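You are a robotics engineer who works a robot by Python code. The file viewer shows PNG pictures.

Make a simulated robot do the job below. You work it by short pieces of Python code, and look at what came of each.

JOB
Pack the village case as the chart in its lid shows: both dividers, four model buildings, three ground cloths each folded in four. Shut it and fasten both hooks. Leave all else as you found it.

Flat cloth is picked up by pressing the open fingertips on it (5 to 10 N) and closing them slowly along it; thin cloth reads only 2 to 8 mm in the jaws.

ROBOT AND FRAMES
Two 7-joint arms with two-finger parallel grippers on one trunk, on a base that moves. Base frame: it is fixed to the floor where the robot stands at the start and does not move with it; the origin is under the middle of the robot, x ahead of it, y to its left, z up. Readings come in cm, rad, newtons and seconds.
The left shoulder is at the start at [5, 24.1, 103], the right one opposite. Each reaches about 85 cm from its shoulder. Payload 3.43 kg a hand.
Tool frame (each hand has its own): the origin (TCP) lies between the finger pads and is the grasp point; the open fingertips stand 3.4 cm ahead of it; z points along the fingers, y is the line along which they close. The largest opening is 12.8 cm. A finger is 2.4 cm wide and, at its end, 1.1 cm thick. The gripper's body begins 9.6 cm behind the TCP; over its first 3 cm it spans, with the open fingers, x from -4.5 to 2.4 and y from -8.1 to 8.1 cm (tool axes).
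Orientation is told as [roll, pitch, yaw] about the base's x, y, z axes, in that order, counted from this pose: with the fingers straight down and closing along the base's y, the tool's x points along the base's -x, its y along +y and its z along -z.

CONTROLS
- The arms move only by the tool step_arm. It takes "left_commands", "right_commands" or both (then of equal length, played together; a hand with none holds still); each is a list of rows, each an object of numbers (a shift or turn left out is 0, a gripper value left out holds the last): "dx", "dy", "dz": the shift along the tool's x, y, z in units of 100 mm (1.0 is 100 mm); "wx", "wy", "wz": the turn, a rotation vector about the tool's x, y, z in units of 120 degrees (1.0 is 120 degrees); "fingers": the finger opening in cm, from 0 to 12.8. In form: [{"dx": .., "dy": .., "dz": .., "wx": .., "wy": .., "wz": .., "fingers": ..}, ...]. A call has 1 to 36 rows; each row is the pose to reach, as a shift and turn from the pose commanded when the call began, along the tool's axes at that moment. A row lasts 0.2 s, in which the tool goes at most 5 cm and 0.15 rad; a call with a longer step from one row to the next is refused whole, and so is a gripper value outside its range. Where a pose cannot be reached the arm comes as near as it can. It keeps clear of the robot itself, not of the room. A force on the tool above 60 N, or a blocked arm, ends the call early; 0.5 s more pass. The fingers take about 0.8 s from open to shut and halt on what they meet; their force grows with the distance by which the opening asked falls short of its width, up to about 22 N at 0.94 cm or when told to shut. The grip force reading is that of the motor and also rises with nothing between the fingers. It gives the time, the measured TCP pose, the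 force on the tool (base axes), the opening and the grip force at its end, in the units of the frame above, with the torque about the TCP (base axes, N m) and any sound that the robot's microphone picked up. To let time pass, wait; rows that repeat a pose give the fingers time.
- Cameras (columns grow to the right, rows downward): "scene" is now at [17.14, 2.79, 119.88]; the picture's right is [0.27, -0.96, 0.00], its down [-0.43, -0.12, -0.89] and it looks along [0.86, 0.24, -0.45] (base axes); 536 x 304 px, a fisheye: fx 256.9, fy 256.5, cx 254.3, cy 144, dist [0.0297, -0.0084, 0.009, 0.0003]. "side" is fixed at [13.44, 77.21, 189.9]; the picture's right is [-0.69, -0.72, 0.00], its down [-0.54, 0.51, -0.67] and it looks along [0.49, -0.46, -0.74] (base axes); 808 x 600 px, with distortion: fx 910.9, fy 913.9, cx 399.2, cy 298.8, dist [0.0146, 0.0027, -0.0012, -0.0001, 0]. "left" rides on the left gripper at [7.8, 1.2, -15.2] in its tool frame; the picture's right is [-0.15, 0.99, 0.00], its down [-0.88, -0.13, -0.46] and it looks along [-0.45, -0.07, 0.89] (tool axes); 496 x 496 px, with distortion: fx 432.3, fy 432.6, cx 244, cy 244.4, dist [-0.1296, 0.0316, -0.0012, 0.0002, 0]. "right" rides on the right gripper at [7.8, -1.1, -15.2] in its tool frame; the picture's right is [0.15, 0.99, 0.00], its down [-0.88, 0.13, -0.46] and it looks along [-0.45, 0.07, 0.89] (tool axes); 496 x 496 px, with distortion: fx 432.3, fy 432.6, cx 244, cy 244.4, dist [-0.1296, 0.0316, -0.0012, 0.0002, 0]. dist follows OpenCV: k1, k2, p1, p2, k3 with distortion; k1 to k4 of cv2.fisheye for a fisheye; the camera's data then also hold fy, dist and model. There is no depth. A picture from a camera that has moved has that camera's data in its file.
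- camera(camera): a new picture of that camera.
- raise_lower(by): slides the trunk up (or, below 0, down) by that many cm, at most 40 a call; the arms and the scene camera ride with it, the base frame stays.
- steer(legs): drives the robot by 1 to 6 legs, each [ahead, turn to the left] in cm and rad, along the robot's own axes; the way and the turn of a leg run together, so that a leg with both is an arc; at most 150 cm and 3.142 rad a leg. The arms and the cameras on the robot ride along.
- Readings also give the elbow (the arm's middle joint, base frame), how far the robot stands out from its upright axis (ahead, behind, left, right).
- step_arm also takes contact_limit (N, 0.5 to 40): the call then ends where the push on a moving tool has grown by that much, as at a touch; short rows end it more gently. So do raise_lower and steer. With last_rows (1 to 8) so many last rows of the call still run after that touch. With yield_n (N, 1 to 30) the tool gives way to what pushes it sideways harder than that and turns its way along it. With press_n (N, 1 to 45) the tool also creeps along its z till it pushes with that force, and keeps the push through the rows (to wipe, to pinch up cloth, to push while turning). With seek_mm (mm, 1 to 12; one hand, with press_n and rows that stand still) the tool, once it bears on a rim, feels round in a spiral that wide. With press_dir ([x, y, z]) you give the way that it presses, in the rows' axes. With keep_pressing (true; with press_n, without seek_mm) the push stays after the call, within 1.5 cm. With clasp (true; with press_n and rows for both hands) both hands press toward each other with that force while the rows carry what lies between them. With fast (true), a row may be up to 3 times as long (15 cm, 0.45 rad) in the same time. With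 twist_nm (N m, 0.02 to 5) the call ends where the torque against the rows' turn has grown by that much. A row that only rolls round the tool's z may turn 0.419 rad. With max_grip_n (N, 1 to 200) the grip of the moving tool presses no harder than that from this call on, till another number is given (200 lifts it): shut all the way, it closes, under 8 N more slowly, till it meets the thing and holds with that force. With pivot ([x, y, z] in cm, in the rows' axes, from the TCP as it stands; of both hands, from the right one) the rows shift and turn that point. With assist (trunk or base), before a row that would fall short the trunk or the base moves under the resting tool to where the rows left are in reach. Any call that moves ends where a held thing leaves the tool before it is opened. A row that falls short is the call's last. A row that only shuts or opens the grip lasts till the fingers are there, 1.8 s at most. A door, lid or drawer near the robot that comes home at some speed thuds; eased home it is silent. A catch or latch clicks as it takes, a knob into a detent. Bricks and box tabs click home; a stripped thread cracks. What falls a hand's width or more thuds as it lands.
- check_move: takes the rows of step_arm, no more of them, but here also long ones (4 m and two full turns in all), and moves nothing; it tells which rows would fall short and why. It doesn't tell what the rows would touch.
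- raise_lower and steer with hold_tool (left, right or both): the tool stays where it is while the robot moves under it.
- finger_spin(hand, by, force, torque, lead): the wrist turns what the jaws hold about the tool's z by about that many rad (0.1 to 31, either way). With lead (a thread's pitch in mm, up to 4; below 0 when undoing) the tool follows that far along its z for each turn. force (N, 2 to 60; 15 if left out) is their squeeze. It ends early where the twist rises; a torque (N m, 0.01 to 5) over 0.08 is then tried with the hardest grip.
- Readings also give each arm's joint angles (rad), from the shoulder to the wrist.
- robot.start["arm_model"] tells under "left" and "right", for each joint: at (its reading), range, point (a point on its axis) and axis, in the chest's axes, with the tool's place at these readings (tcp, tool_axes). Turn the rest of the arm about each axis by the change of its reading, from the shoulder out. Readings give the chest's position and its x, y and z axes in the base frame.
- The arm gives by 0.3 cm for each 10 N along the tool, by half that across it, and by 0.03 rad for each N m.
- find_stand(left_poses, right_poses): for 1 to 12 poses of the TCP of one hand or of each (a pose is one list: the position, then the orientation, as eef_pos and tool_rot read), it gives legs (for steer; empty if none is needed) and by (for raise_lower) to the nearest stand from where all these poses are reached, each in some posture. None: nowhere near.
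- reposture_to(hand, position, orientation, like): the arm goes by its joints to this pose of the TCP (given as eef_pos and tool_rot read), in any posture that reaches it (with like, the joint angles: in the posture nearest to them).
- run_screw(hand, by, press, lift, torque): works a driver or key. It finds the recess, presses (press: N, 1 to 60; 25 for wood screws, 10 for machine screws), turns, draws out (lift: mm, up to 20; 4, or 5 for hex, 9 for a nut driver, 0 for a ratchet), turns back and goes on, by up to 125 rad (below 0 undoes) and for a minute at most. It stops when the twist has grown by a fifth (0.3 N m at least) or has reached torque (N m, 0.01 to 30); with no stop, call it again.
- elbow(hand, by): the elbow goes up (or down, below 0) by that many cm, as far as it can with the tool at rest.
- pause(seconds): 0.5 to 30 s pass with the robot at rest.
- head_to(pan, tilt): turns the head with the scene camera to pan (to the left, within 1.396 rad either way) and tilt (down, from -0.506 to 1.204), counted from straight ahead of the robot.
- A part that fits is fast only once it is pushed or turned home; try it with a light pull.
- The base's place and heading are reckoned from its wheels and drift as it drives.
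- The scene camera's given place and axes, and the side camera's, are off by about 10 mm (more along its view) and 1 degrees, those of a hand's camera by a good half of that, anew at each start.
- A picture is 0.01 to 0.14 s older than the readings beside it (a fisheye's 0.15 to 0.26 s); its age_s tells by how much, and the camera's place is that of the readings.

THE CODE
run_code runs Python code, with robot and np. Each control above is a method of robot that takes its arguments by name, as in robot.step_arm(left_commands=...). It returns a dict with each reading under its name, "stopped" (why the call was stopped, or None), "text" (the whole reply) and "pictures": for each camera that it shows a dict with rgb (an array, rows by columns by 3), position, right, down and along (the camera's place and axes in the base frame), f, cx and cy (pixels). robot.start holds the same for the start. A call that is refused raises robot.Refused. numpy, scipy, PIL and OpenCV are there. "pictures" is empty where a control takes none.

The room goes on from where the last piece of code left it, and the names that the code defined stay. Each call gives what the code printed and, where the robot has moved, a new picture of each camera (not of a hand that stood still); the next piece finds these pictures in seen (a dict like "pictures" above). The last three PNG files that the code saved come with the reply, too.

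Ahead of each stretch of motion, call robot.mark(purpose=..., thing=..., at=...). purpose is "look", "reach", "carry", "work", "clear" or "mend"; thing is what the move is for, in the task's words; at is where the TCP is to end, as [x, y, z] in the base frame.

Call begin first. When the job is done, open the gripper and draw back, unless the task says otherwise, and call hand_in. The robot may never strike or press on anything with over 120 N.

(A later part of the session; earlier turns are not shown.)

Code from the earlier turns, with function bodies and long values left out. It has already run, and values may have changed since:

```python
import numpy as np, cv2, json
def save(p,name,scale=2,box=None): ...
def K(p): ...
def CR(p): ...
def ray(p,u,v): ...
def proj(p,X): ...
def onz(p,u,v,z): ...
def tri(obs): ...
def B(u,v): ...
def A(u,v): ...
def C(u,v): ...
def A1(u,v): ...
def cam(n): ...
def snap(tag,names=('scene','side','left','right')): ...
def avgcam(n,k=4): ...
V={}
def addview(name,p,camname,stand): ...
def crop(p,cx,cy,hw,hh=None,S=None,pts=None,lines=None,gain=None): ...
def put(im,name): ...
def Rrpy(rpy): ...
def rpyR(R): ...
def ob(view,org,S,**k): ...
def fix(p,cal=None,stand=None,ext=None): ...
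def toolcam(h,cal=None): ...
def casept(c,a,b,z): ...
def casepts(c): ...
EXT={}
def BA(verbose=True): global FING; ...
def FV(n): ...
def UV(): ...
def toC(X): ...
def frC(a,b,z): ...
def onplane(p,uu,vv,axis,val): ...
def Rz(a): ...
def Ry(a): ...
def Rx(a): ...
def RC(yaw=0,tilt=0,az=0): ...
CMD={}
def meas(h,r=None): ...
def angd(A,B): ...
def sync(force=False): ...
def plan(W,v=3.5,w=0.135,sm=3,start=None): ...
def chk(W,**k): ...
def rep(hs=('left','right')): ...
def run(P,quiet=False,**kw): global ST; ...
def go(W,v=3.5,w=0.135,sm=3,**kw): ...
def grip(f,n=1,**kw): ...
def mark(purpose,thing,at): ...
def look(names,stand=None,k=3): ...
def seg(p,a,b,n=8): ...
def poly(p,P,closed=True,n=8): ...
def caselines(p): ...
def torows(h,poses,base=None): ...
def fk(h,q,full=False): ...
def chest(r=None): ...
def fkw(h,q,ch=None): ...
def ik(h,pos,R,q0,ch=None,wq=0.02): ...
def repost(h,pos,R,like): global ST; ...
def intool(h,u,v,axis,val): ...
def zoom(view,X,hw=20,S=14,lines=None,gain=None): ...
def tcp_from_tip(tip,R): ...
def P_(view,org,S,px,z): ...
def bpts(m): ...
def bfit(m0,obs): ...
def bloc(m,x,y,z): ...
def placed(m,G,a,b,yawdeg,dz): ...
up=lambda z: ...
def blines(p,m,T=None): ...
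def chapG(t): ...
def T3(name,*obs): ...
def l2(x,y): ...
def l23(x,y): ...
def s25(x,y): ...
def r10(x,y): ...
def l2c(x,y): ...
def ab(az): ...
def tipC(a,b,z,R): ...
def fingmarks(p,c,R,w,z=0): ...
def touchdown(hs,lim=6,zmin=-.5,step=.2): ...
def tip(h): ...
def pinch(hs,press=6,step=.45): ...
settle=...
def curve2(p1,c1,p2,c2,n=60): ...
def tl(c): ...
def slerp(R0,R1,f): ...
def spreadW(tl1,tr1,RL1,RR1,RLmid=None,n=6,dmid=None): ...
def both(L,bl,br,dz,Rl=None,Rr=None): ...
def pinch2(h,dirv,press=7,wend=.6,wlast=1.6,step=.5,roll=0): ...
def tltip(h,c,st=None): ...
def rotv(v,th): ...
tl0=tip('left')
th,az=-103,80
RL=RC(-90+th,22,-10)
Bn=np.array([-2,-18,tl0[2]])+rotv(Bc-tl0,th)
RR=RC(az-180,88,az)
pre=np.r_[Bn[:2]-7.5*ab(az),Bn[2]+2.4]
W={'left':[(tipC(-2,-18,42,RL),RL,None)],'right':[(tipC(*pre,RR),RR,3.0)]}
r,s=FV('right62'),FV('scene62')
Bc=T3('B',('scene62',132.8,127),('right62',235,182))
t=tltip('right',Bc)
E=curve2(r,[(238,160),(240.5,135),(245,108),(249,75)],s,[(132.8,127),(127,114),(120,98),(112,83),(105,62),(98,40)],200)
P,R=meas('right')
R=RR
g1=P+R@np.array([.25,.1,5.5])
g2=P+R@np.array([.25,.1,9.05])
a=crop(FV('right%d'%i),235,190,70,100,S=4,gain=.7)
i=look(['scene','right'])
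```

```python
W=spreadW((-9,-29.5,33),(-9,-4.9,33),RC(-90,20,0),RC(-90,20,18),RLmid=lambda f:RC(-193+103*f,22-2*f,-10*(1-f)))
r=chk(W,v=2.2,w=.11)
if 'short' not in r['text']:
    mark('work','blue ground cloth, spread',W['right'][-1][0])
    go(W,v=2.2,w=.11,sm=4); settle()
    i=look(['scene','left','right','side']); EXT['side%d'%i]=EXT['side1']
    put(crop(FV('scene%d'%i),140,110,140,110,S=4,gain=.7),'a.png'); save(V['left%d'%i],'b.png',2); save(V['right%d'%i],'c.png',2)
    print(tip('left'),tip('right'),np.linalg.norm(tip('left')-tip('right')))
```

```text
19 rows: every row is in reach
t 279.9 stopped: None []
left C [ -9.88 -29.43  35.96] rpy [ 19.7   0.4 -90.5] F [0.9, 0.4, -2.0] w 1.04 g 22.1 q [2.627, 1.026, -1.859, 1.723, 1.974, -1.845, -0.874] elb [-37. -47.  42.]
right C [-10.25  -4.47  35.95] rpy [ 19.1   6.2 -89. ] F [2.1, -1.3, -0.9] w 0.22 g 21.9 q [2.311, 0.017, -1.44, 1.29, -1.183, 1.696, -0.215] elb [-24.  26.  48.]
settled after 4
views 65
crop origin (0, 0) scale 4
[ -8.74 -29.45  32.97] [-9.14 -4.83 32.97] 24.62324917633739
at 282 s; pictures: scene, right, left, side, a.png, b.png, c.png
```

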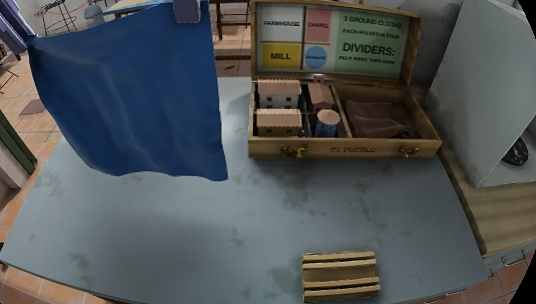

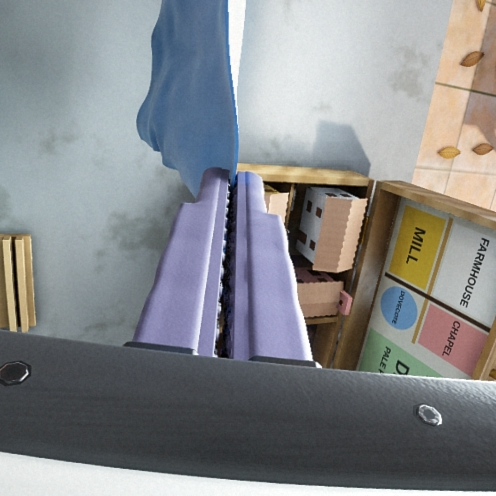

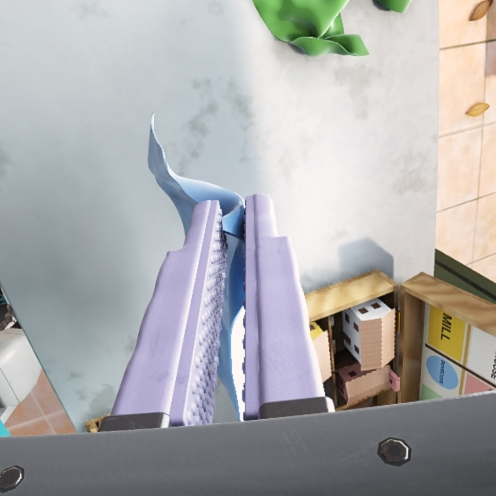

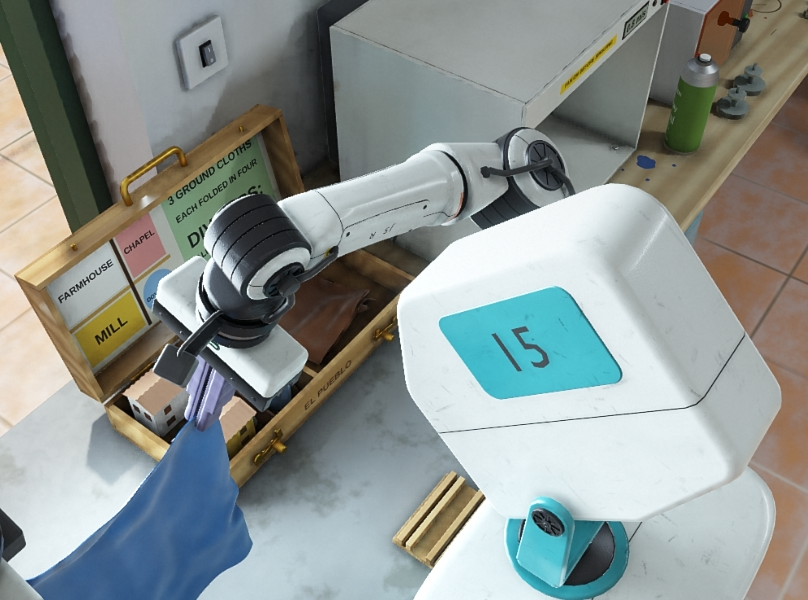

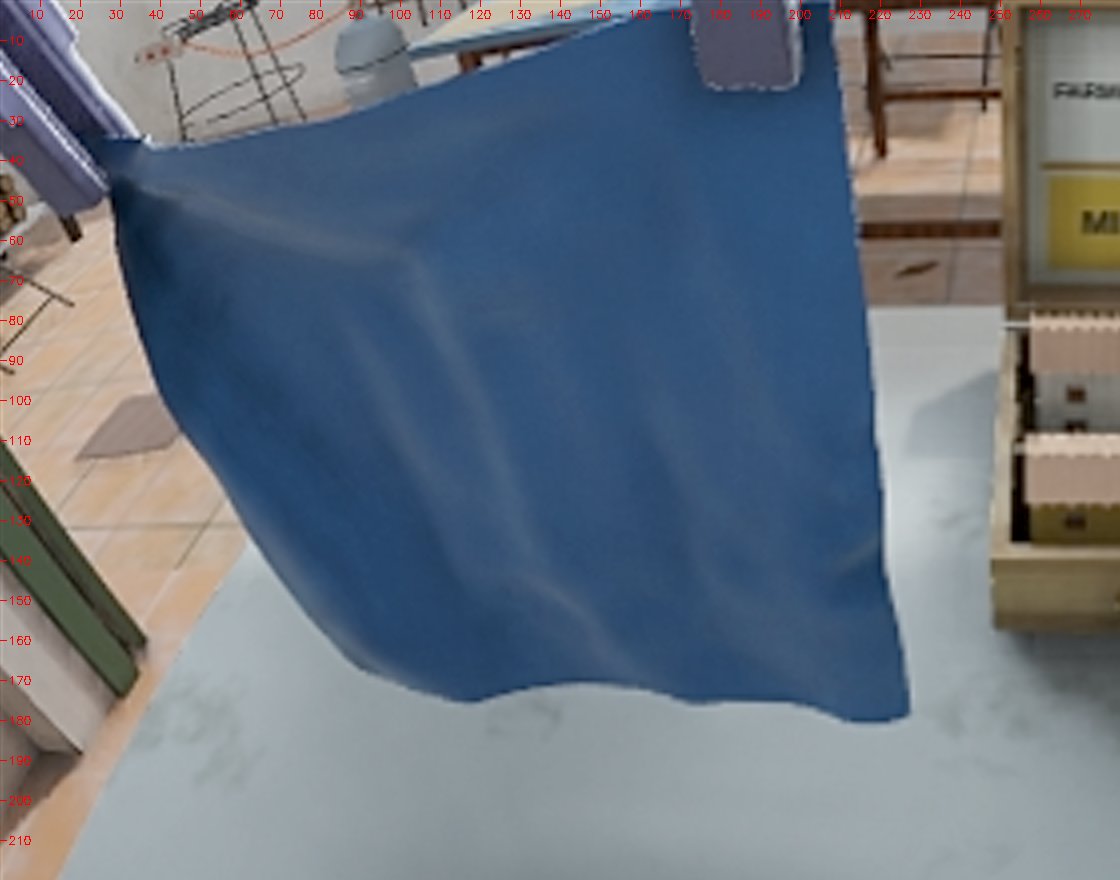

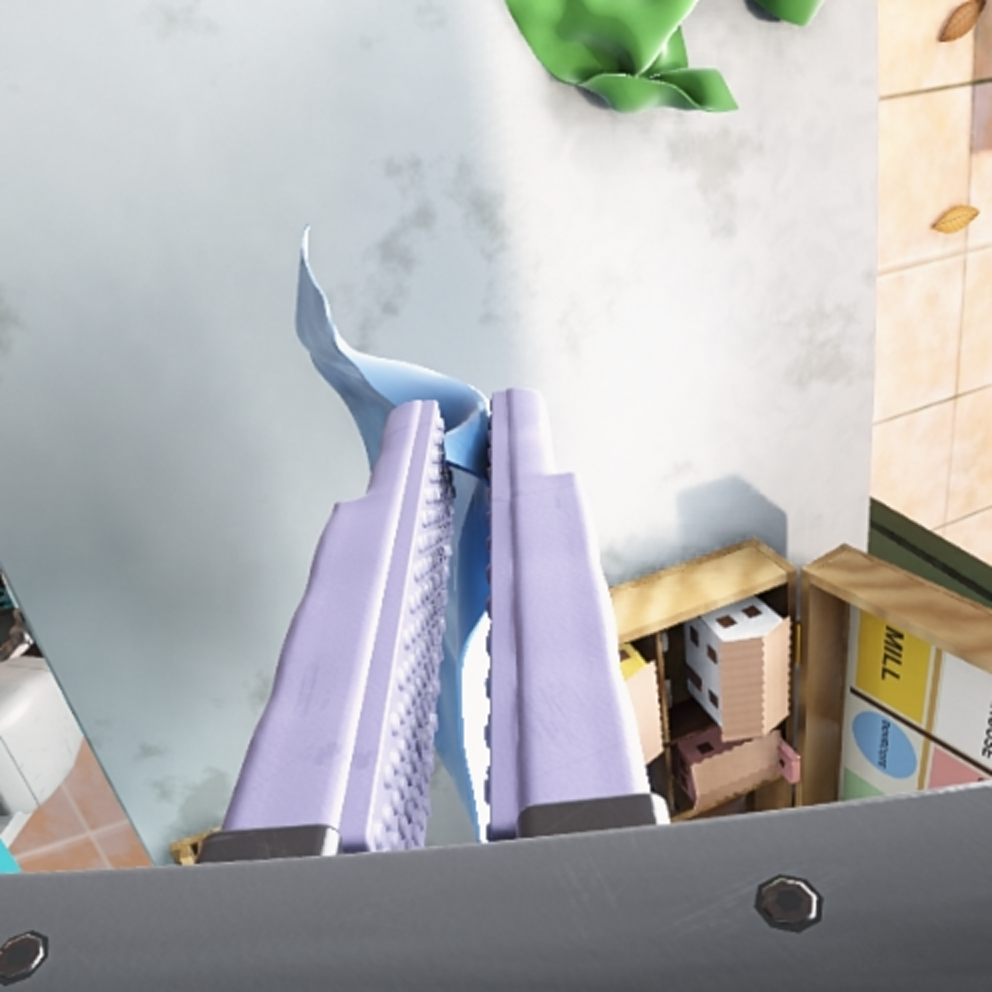

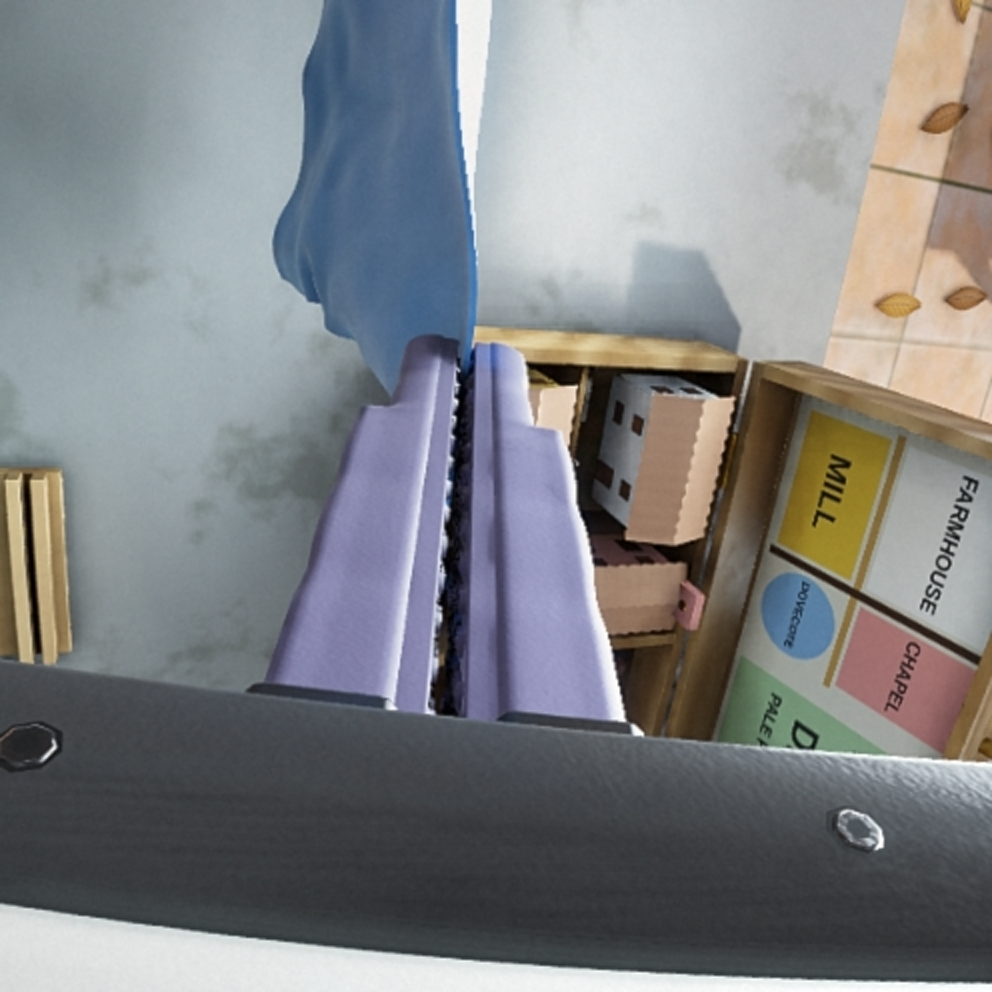

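```python
l,s,d,r=FV('left65'),FV('scene65'),FV('side65'),FV('right65')
print(curve2(l,[(154,113)],s,[(70,145),(80,157),(88,165),(100,171),(117,176)],200))
print(onplane(s,227.5,178,0,-9).round(1),onplane(s,208,0,0,-9.5).round(1),onplane(s,150,171,0,-9).round(1))
T3('D',('scene65',227.5,178),('side65',252.5,543))
for uv in [(27,46),(24,35),(40,37.5),(80,30),(120,16),(157,2)]: print(onplane(s,*uv,0,-9.3).round(1))
put(crop(d,200,500,70,100,S=4,gain=.7),'a.png')
```

```text
[[ -7.91 -31.03   5.15   0.  ]]
[-9.  -3.2  5. ] [-9.5 -2.7 34.4] [ -9.  -17.1   6.4]
D [-9.4 -3.1  5.5] [0.04 0.04]
[ -9.3 -28.8  32.7]
[ -9.3 -28.5  34.3]
[ -9.3 -25.6  33.3]
[ -9.3 -18.6  33. ]
[ -9.3 -12.7  33.8]
[-9.3 -8.1 34.7]
crop origin (130, 400) scale 4
at 282 s; pictures: a.png
```

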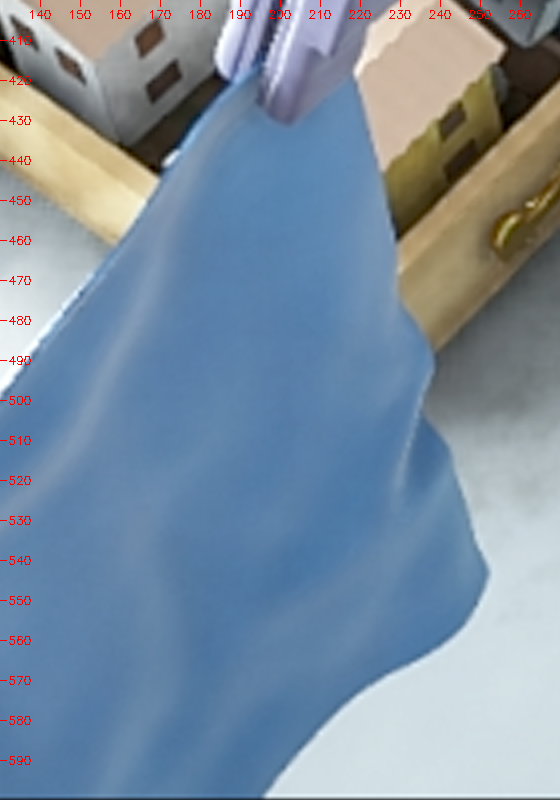

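```python
W=both([(-13.5,30.2,1.2),(-10,26.3,1.5),(-5,22.3,1.8),(3,14.8,1.8)],-30.7,-4.8,0.0)
r=chk(W)
if 'short' not in r['text']:
    mark('work','blue ground cloth, first fold',W['right'][-1][0])
    go(W,sm=3)
    i=look(['scene','left','right','side'],k=1); EXT['side%d'%i]=EXT['side1']
    put(crop(FV('scene%d'%i),160,140,100,80,S=5,gain=.7),'a.png'); save(V['left%d'%i],'b.png',2)
    print(tip('left'),tip('right'),np.linalg.norm(tip('left')-tip('right')))
```

```text
20 rows: every row is in reach
t 285.9 stopped: None []
left C [  2.04 -30.59  17.68] rpy [ 19.4   0.2 -90.5] F [0.6, -2.3, -2.3] w 1.04 g 22.0 q [2.218, 1.023, -2.021, 1.703, 1.705, -1.372, -0.942] elb [-31. -47.  37.]
right C [ 1.88 -4.47 17.7 ] rpy [ 19.3   5.3 -89.4] F [-1.0, 1.3, 0.0] w 0.22 g 22.8 q [1.972, -0.002, -1.703, 1.26, -1.436, 1.375, -0.311] elb [-18.  25.  39.]
views 66
crop origin (60, 60) scale 5
[  3.17 -30.59  14.69] [ 3.   -4.78 14.72] 25.81057728916577
at 286 s; pictures: scene, right, left, side, a.png, b.png
```

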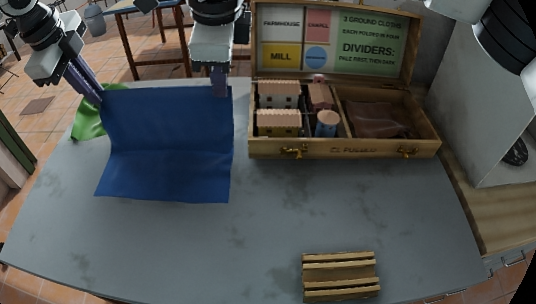

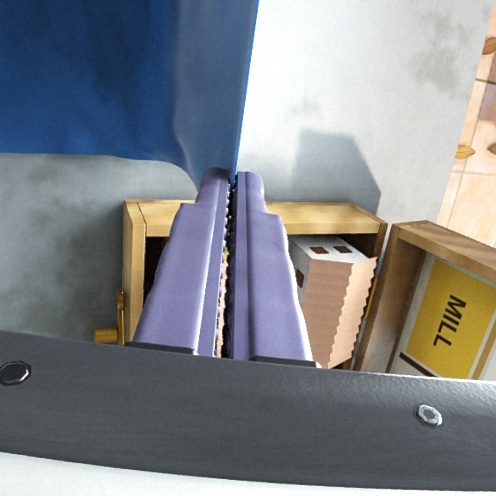

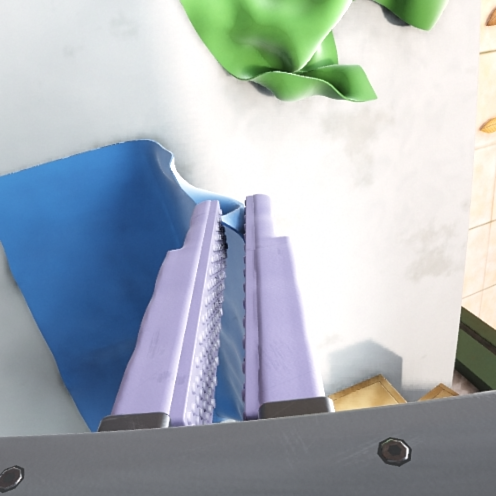

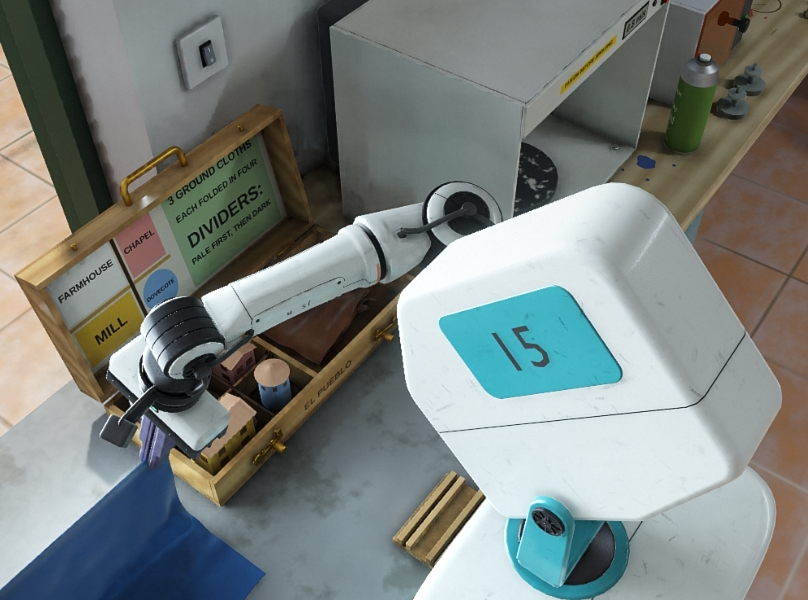

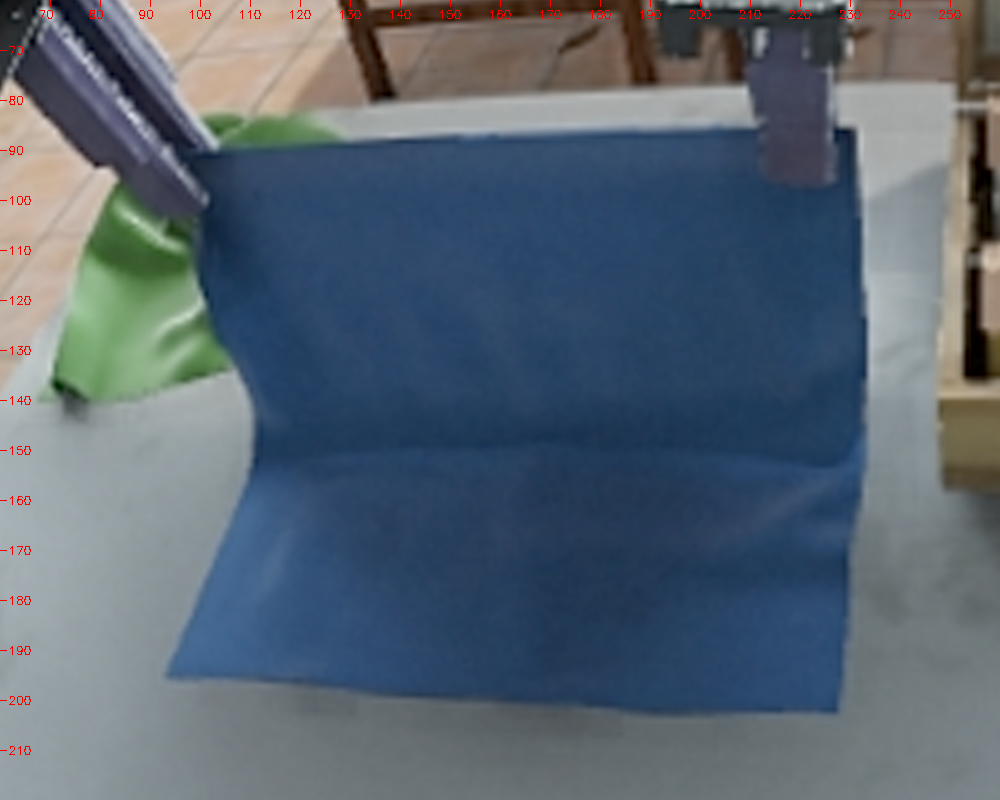

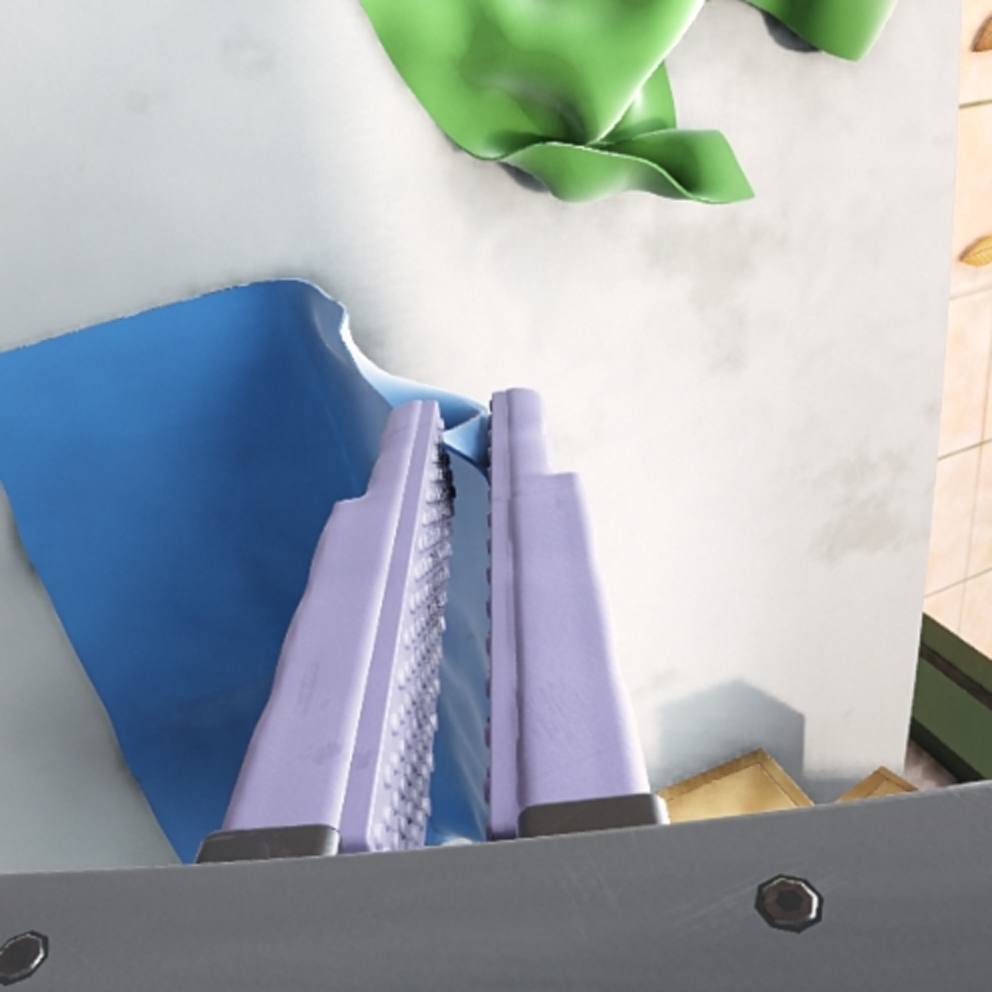

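```python
s=FV('scene66')
Cc=onplane(s,93,195.3,2,0);Dc=onplane(s,228,202.5,2,0); print(Cc.round(2),Dc.round(2),onplane(s,160,200.5,2,0).round(2),onplane(FV('side66'),266,574,2,0).round(2))
print('B',onplane(s,231.5,85.5,0,2.5).round(2))
a0=(Cc[0]+Dc[0])/2
def foldback(a0,bl,br,el,er,tl=36,tr=34):
    W={'left':[],'right':[]}
    for (a,z,f) in [(10,12.3,.25),(5.8,8.7,.5),(3.4,5.1,.75),(2.2,2.3,1)]:
        R1,R2=RC(-90,20+(tl-20)*f,0),RC(-90,20+(tr-20)*f,6)
        W['left'].append((tipC(a0+a+el*f,bl,z,R1),R1,None)); W['right'].append((tipC(a0+a+er*f,br,z,R2),R2,None))
    return W
W=foldback(a0,-30.8,-4.9,0,0)
r=chk(W,v=1.8)
if 'short' not in r['text']:
    mark('work','blue ground cloth, first fold',W['right'][-1][0])
    go(W,v=1.8,sm=3)
    i=look(['scene','left','right','side'],k=1); EXT['side%d'%i]=EXT['side1']
    save(V['left%d'%i],'b.png',2); save(V['right%d'%i],'c.png',2)
    print(tip('left'),tip('right'),np.linalg.norm(tip('left')-tip('right')))
```

```text
[-11.3  -32.49   0.  ] [-10.9   -3.39   0.  ] [-11.16 -16.62   0.  ] [-11.04  -3.45   0.  ]
B [ 2.5  -2.63 16.3 ]
13 rows: every row is in reach
t 289.2 stopped: None []
left C [-10.82 -30.84   4.84] rpy [ 35.6   0.3 -90.5] F [1.2, -1.6, -3.8] w 1.08 g 21.9 q [2.086, 1.644, -2.213, 2.478, 0.941, -1.136, -0.597] elb [-46. -52.  26.]
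right C [-10.73  -4.76   4.84] rpy [ 33.7   3.5 -89.2] F [-1.1, 2.2, 0.3] w 0.22 g 21.8 q [1.972, -0.096, -1.943, 1.93, -1.913, 1.26, 0.555] elb [-18.  23.  38.]
views 67
[ -8.84 -30.84   2.29] [-8.84 -4.96  2.23] 25.880069551683974
at 289 s; pictures: scene, right, left, side, b.png, c.png
```

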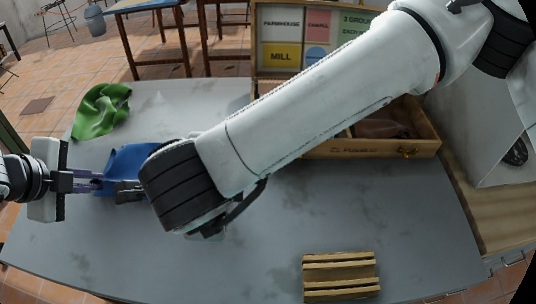

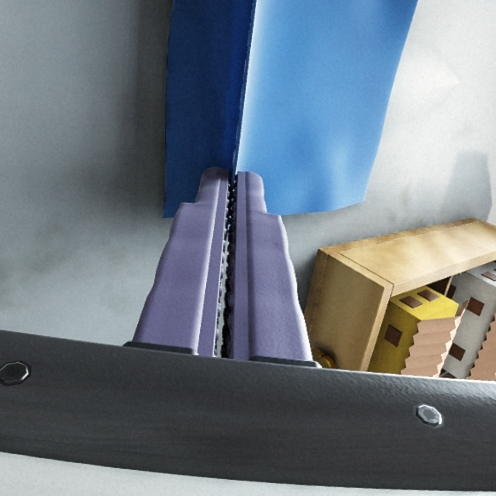

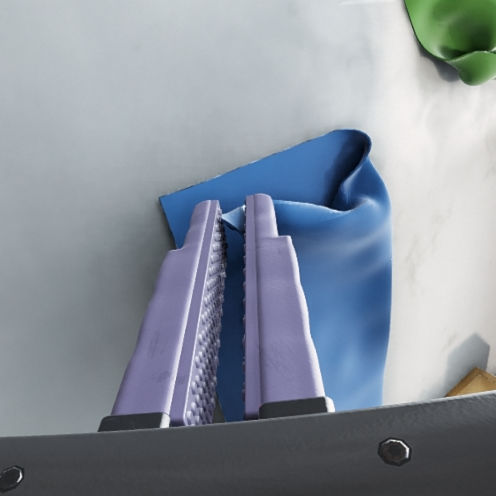

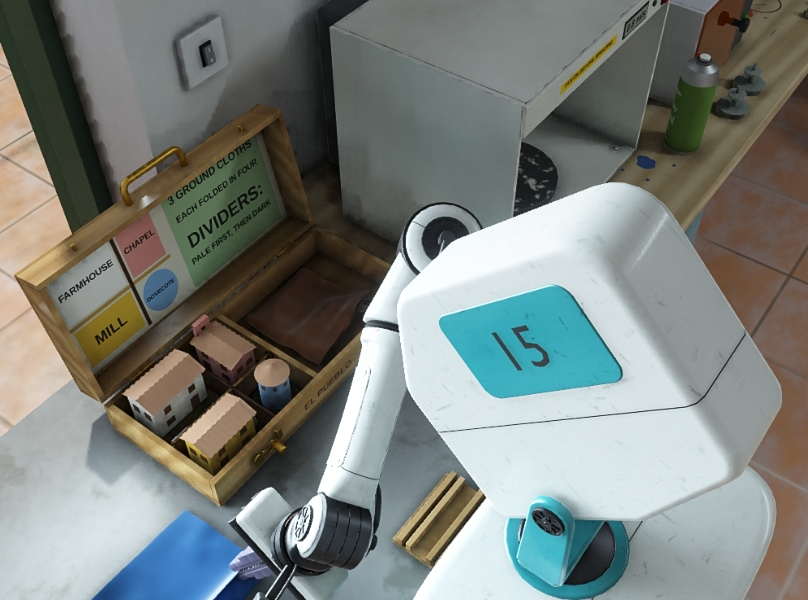

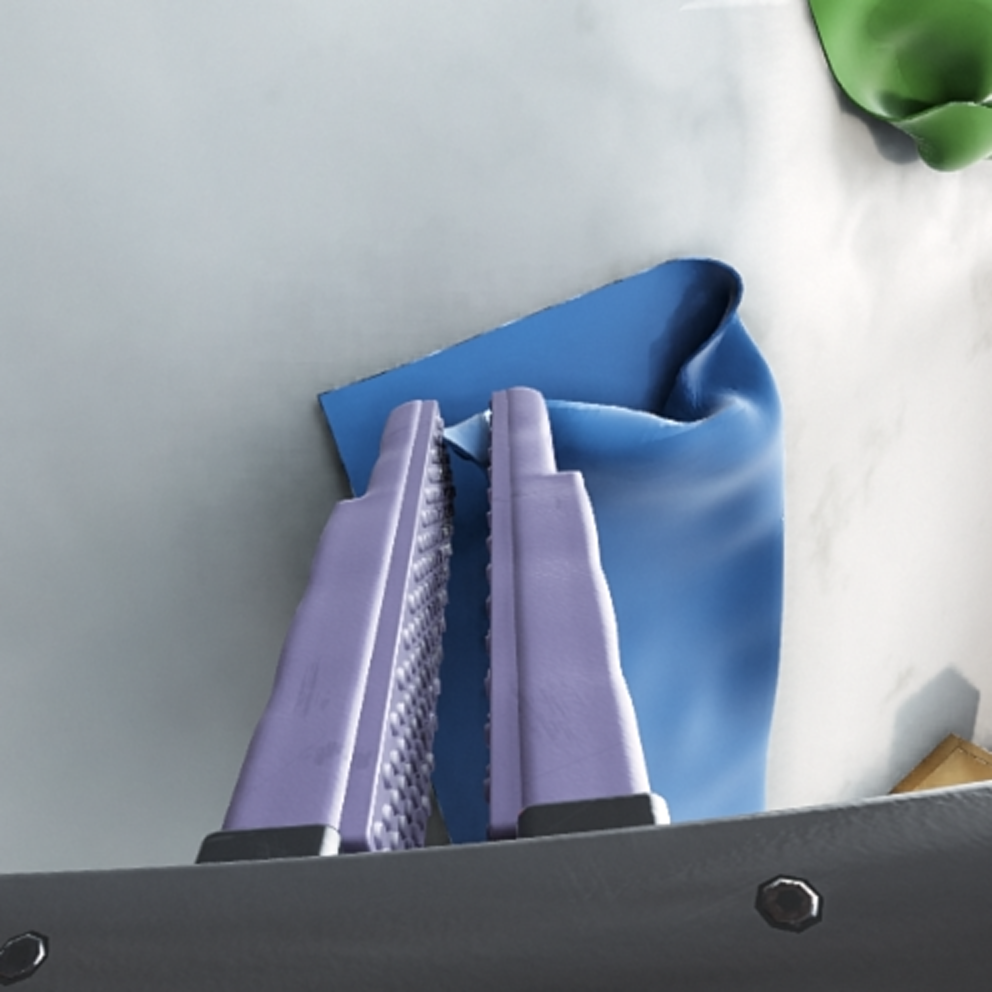

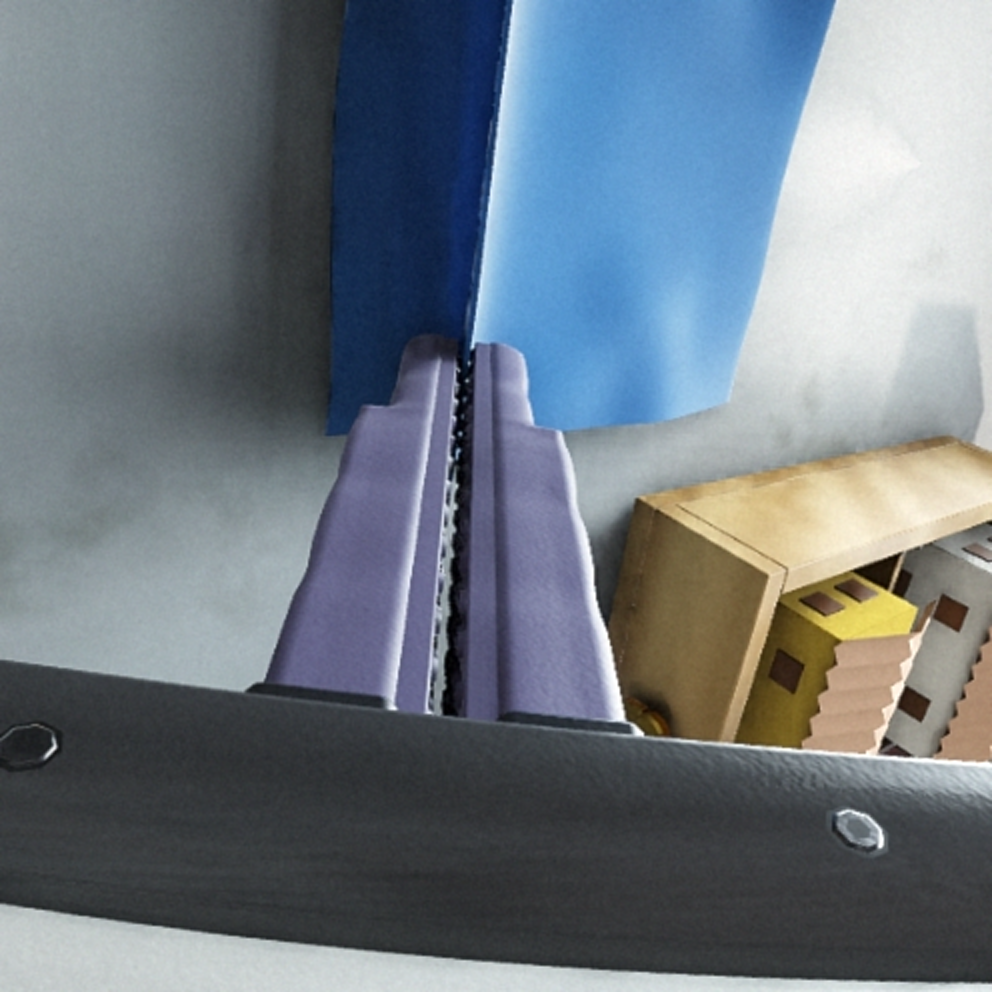

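```python
RL=CMD['left'][1]; RR=CMD['right'][1]
W={'left':[(tipC(-10.6,-31.3,2.1,RL),RL,None)],'right':[(tipC(-9.2,-5.3,2.2,RR),RR,None)]}
mark('work','blue ground cloth, first fold',W['left'][0][0])
go(W,v=.8,sm=2)
i=look(['scene','left','right','side'],k=1); EXT['side%d'%i]=EXT['side1']
save(V['left%d'%i],'b.png',2); put(crop(FV('scene%d'%i),130,170,50,40,S=10,gain=.7),'a.png')
print(tip('left'),tip('right'))
```

```text
t 290.3 stopped: None []
left C [-12.31 -31.37   4.6 ] rpy [ 35.3   0.1 -90.6] F [2.1, -3.5, -2.7] w 1.08 g 22.2 q [2.072, 1.724, -2.194, 2.51, 0.949, -1.148, -0.656] elb [-48. -52.  25.]
right C [-11.03  -5.19   4.74] rpy [ 33.7   3.6 -89.2] F [-0.8, 3.5, 0.6] w 0.22 g 22.1 q [1.969, -0.11, -1.939, 1.925, -1.913, 1.264, 0.564] elb [-18.  22.  38.]
views 68
crop origin (80, 130) scale 10
[-10.35 -31.35   2.04] [-9.15 -5.39  2.13]
at 290 s; pictures: scene, right, left, side, b.png, a.png
```

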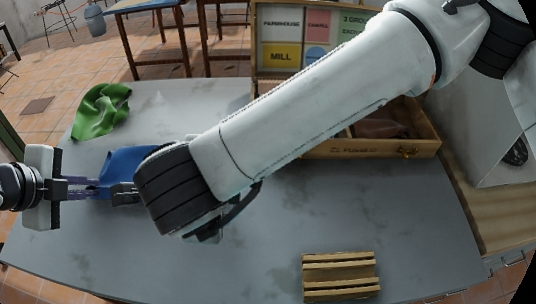

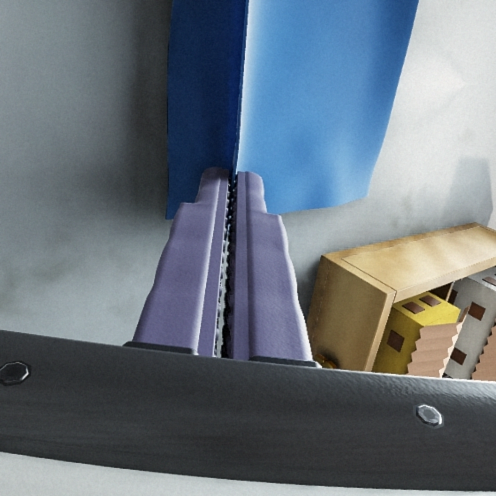

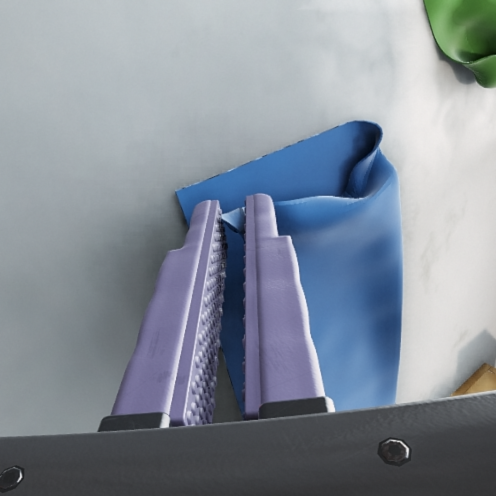

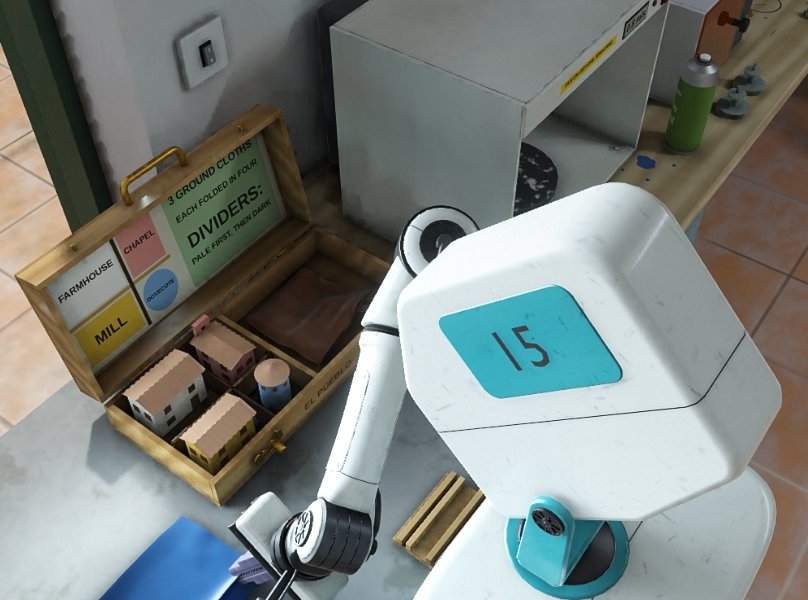

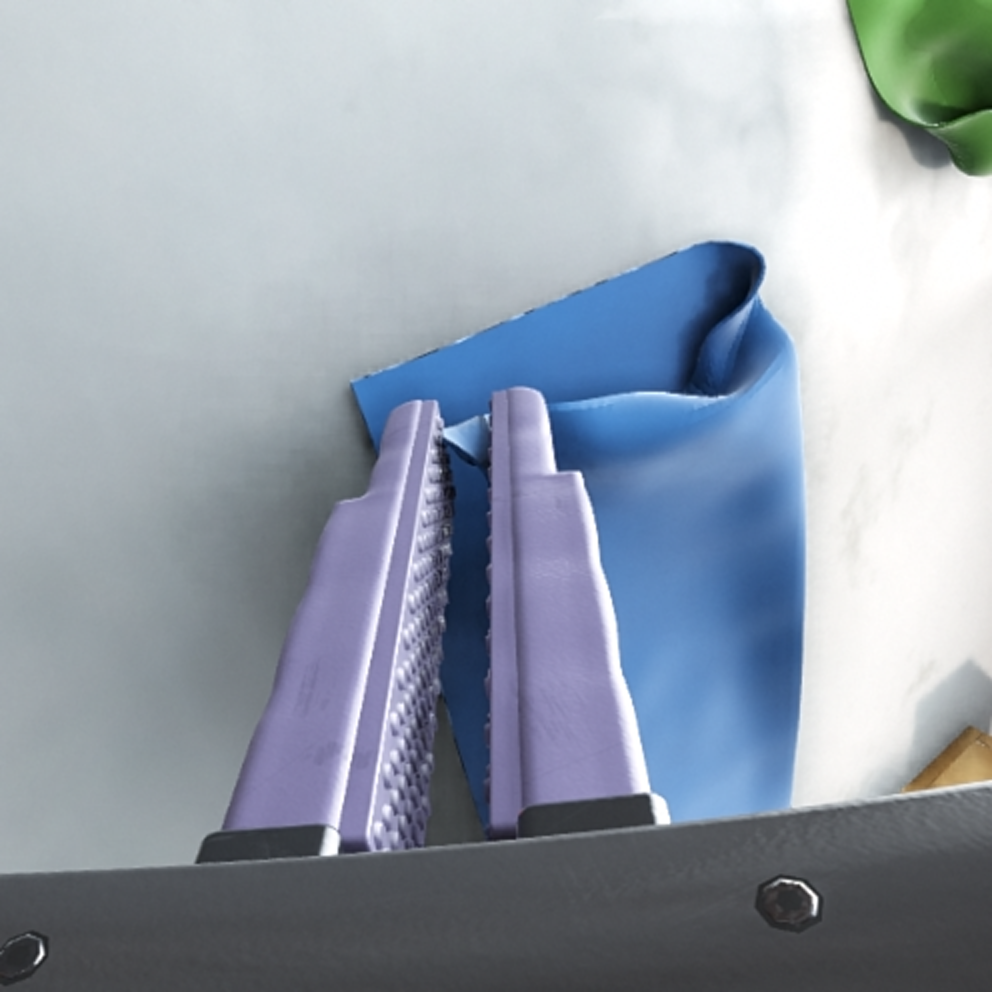

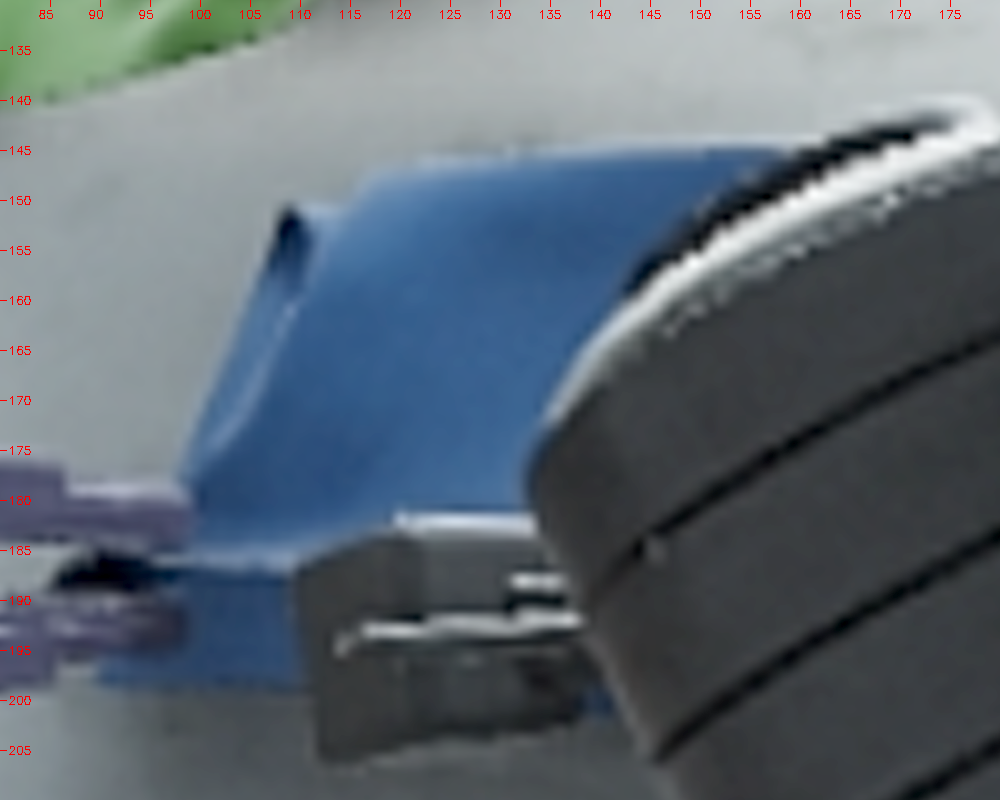

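```python
(PL,RL),(PR,RR)=CMD['left'],CMD['right']
RL2=RC(0,4,-90); RR2=RC(-70,15,20)
W={'left':[(PL-3.5*RL[:,2],RL,3.6,1.8),(tipC(-9,-31.5,9,RC(-60,22,0)),RC(-60,22,0),4.2),(tipC(-4.8,-30.8,6.5,RL2),RL2,4.8)],
   'right':[(PR-3.5*RR[:,2],RR,3.0,1.8),(tipC(-9,3,13,RC(-85,26,10)),RC(-85,26,10),4.0),(tipC(-7,22,17,RR2),RR2,4.8)]}
r=chk(W)
if 'short' not in r['text']:
    mark('clear','blue ground cloth, first fold',W['right'][0][0])
    grip({'left':2.8,'right':2.4})
    mark('reach','blue ground cloth, second fold',W['left'][-1][0])
    go(W)
    i=look(['scene','left','side']); EXT['side%d'%i]=EXT['side1']
    put(crop(FV('scene%d'%i),160,165,90,55,S=6,gain=.7),'a.png'); save(V['left%d'%i],'b.png',2)
```

```text
17 rows: left hand would fall short: row 1, 2, 3, 4 (row 1: joint 4 at its end (1 is at the shoulder); short by 0.7 cm and 0.0 rad; another posture of the arm reaches the last pose; with assist the robot looks for a place from which the rows are in reach)
at 290 s; pictures: scene, side
```

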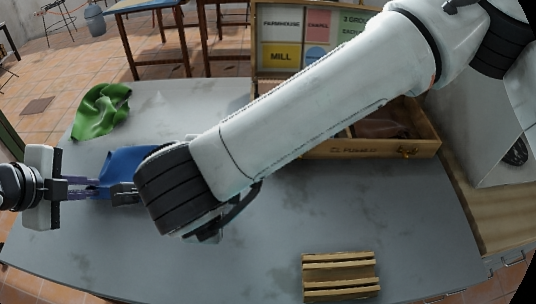

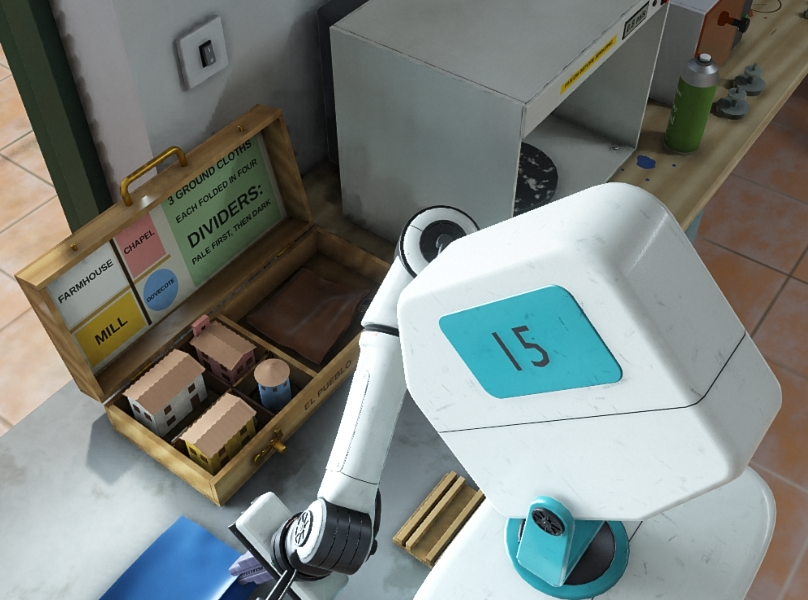

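```python
R1=RC(-90,25,0)
W['left'][0]=(tipC(-12.3,-31.3,5,R1),R1,3.6,1.8); W['left'][1]=(tipC(-9,-31.2,8.5,RC(-60,16,0)),RC(-60,16,0),4.2)
r=chk(W)
if 'short' not in r['text']:
    mark('clear','blue ground cloth, first fold',W['right'][0][0])
    grip({'left':2.8,'right':2.4})
    mark('reach','blue ground cloth, second fold',W['left'][-1][0])
    go(W)
    i=look(['scene','left','side']); EXT['side%d'%i]=EXT['side1']
    put(crop(FV('scene%d'%i),160,165,90,55,S=6,gain=.7),'a.png'); save(V['left%d'%i],'b.png',2)
```

```text
17 rows: every row is in reach
  off left 0.39 0.014
t 291.3 stopped: None []
left C [-12.28 -31.52   4.59] rpy [ 35.2   0.1 -90.1] F [1.8, -0.6, -2.9] w 2.77 g 0.0 q [2.072, 1.724, -2.192, 2.508, 0.948, -1.152, -0.649] elb [-48. -52.  25.]
right C [-11.05  -5.06   4.71] rpy [ 34.2   3.6 -89.2] F [-0.8, 0.8, 0.8] w 2.41 g 0.0 q [1.97, -0.11, -1.943, 1.934, -1.923, 1.267, 0.576] elb [-18.  22.  38.]
t 295.2 stopped: None []
left C [ -4.69 -31.06   9.61] rpy [-3.7  0.3 -0.1] F [0.5, -0.6, -1.7] w 4.75 g 0.1 q [2.009, 1.079, -1.953, 1.695, 1.827, -1.524, 0.581] elb [-31. -47.  33.]
right C [-7.93 22.32 19.93] rpy [ 15.3   0.3 -70.3] F [0.3, -0.1, 0.6] w 4.79 g 0.0 q [2.142, 0.894, -1.719, 2.002, -1.302, 1.497, -0.819] elb [-29.  50.  38.]
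views 69
crop origin (70, 110) scale 6
at 295 s; pictures: scene, right, left, side, a.png, b.png
```

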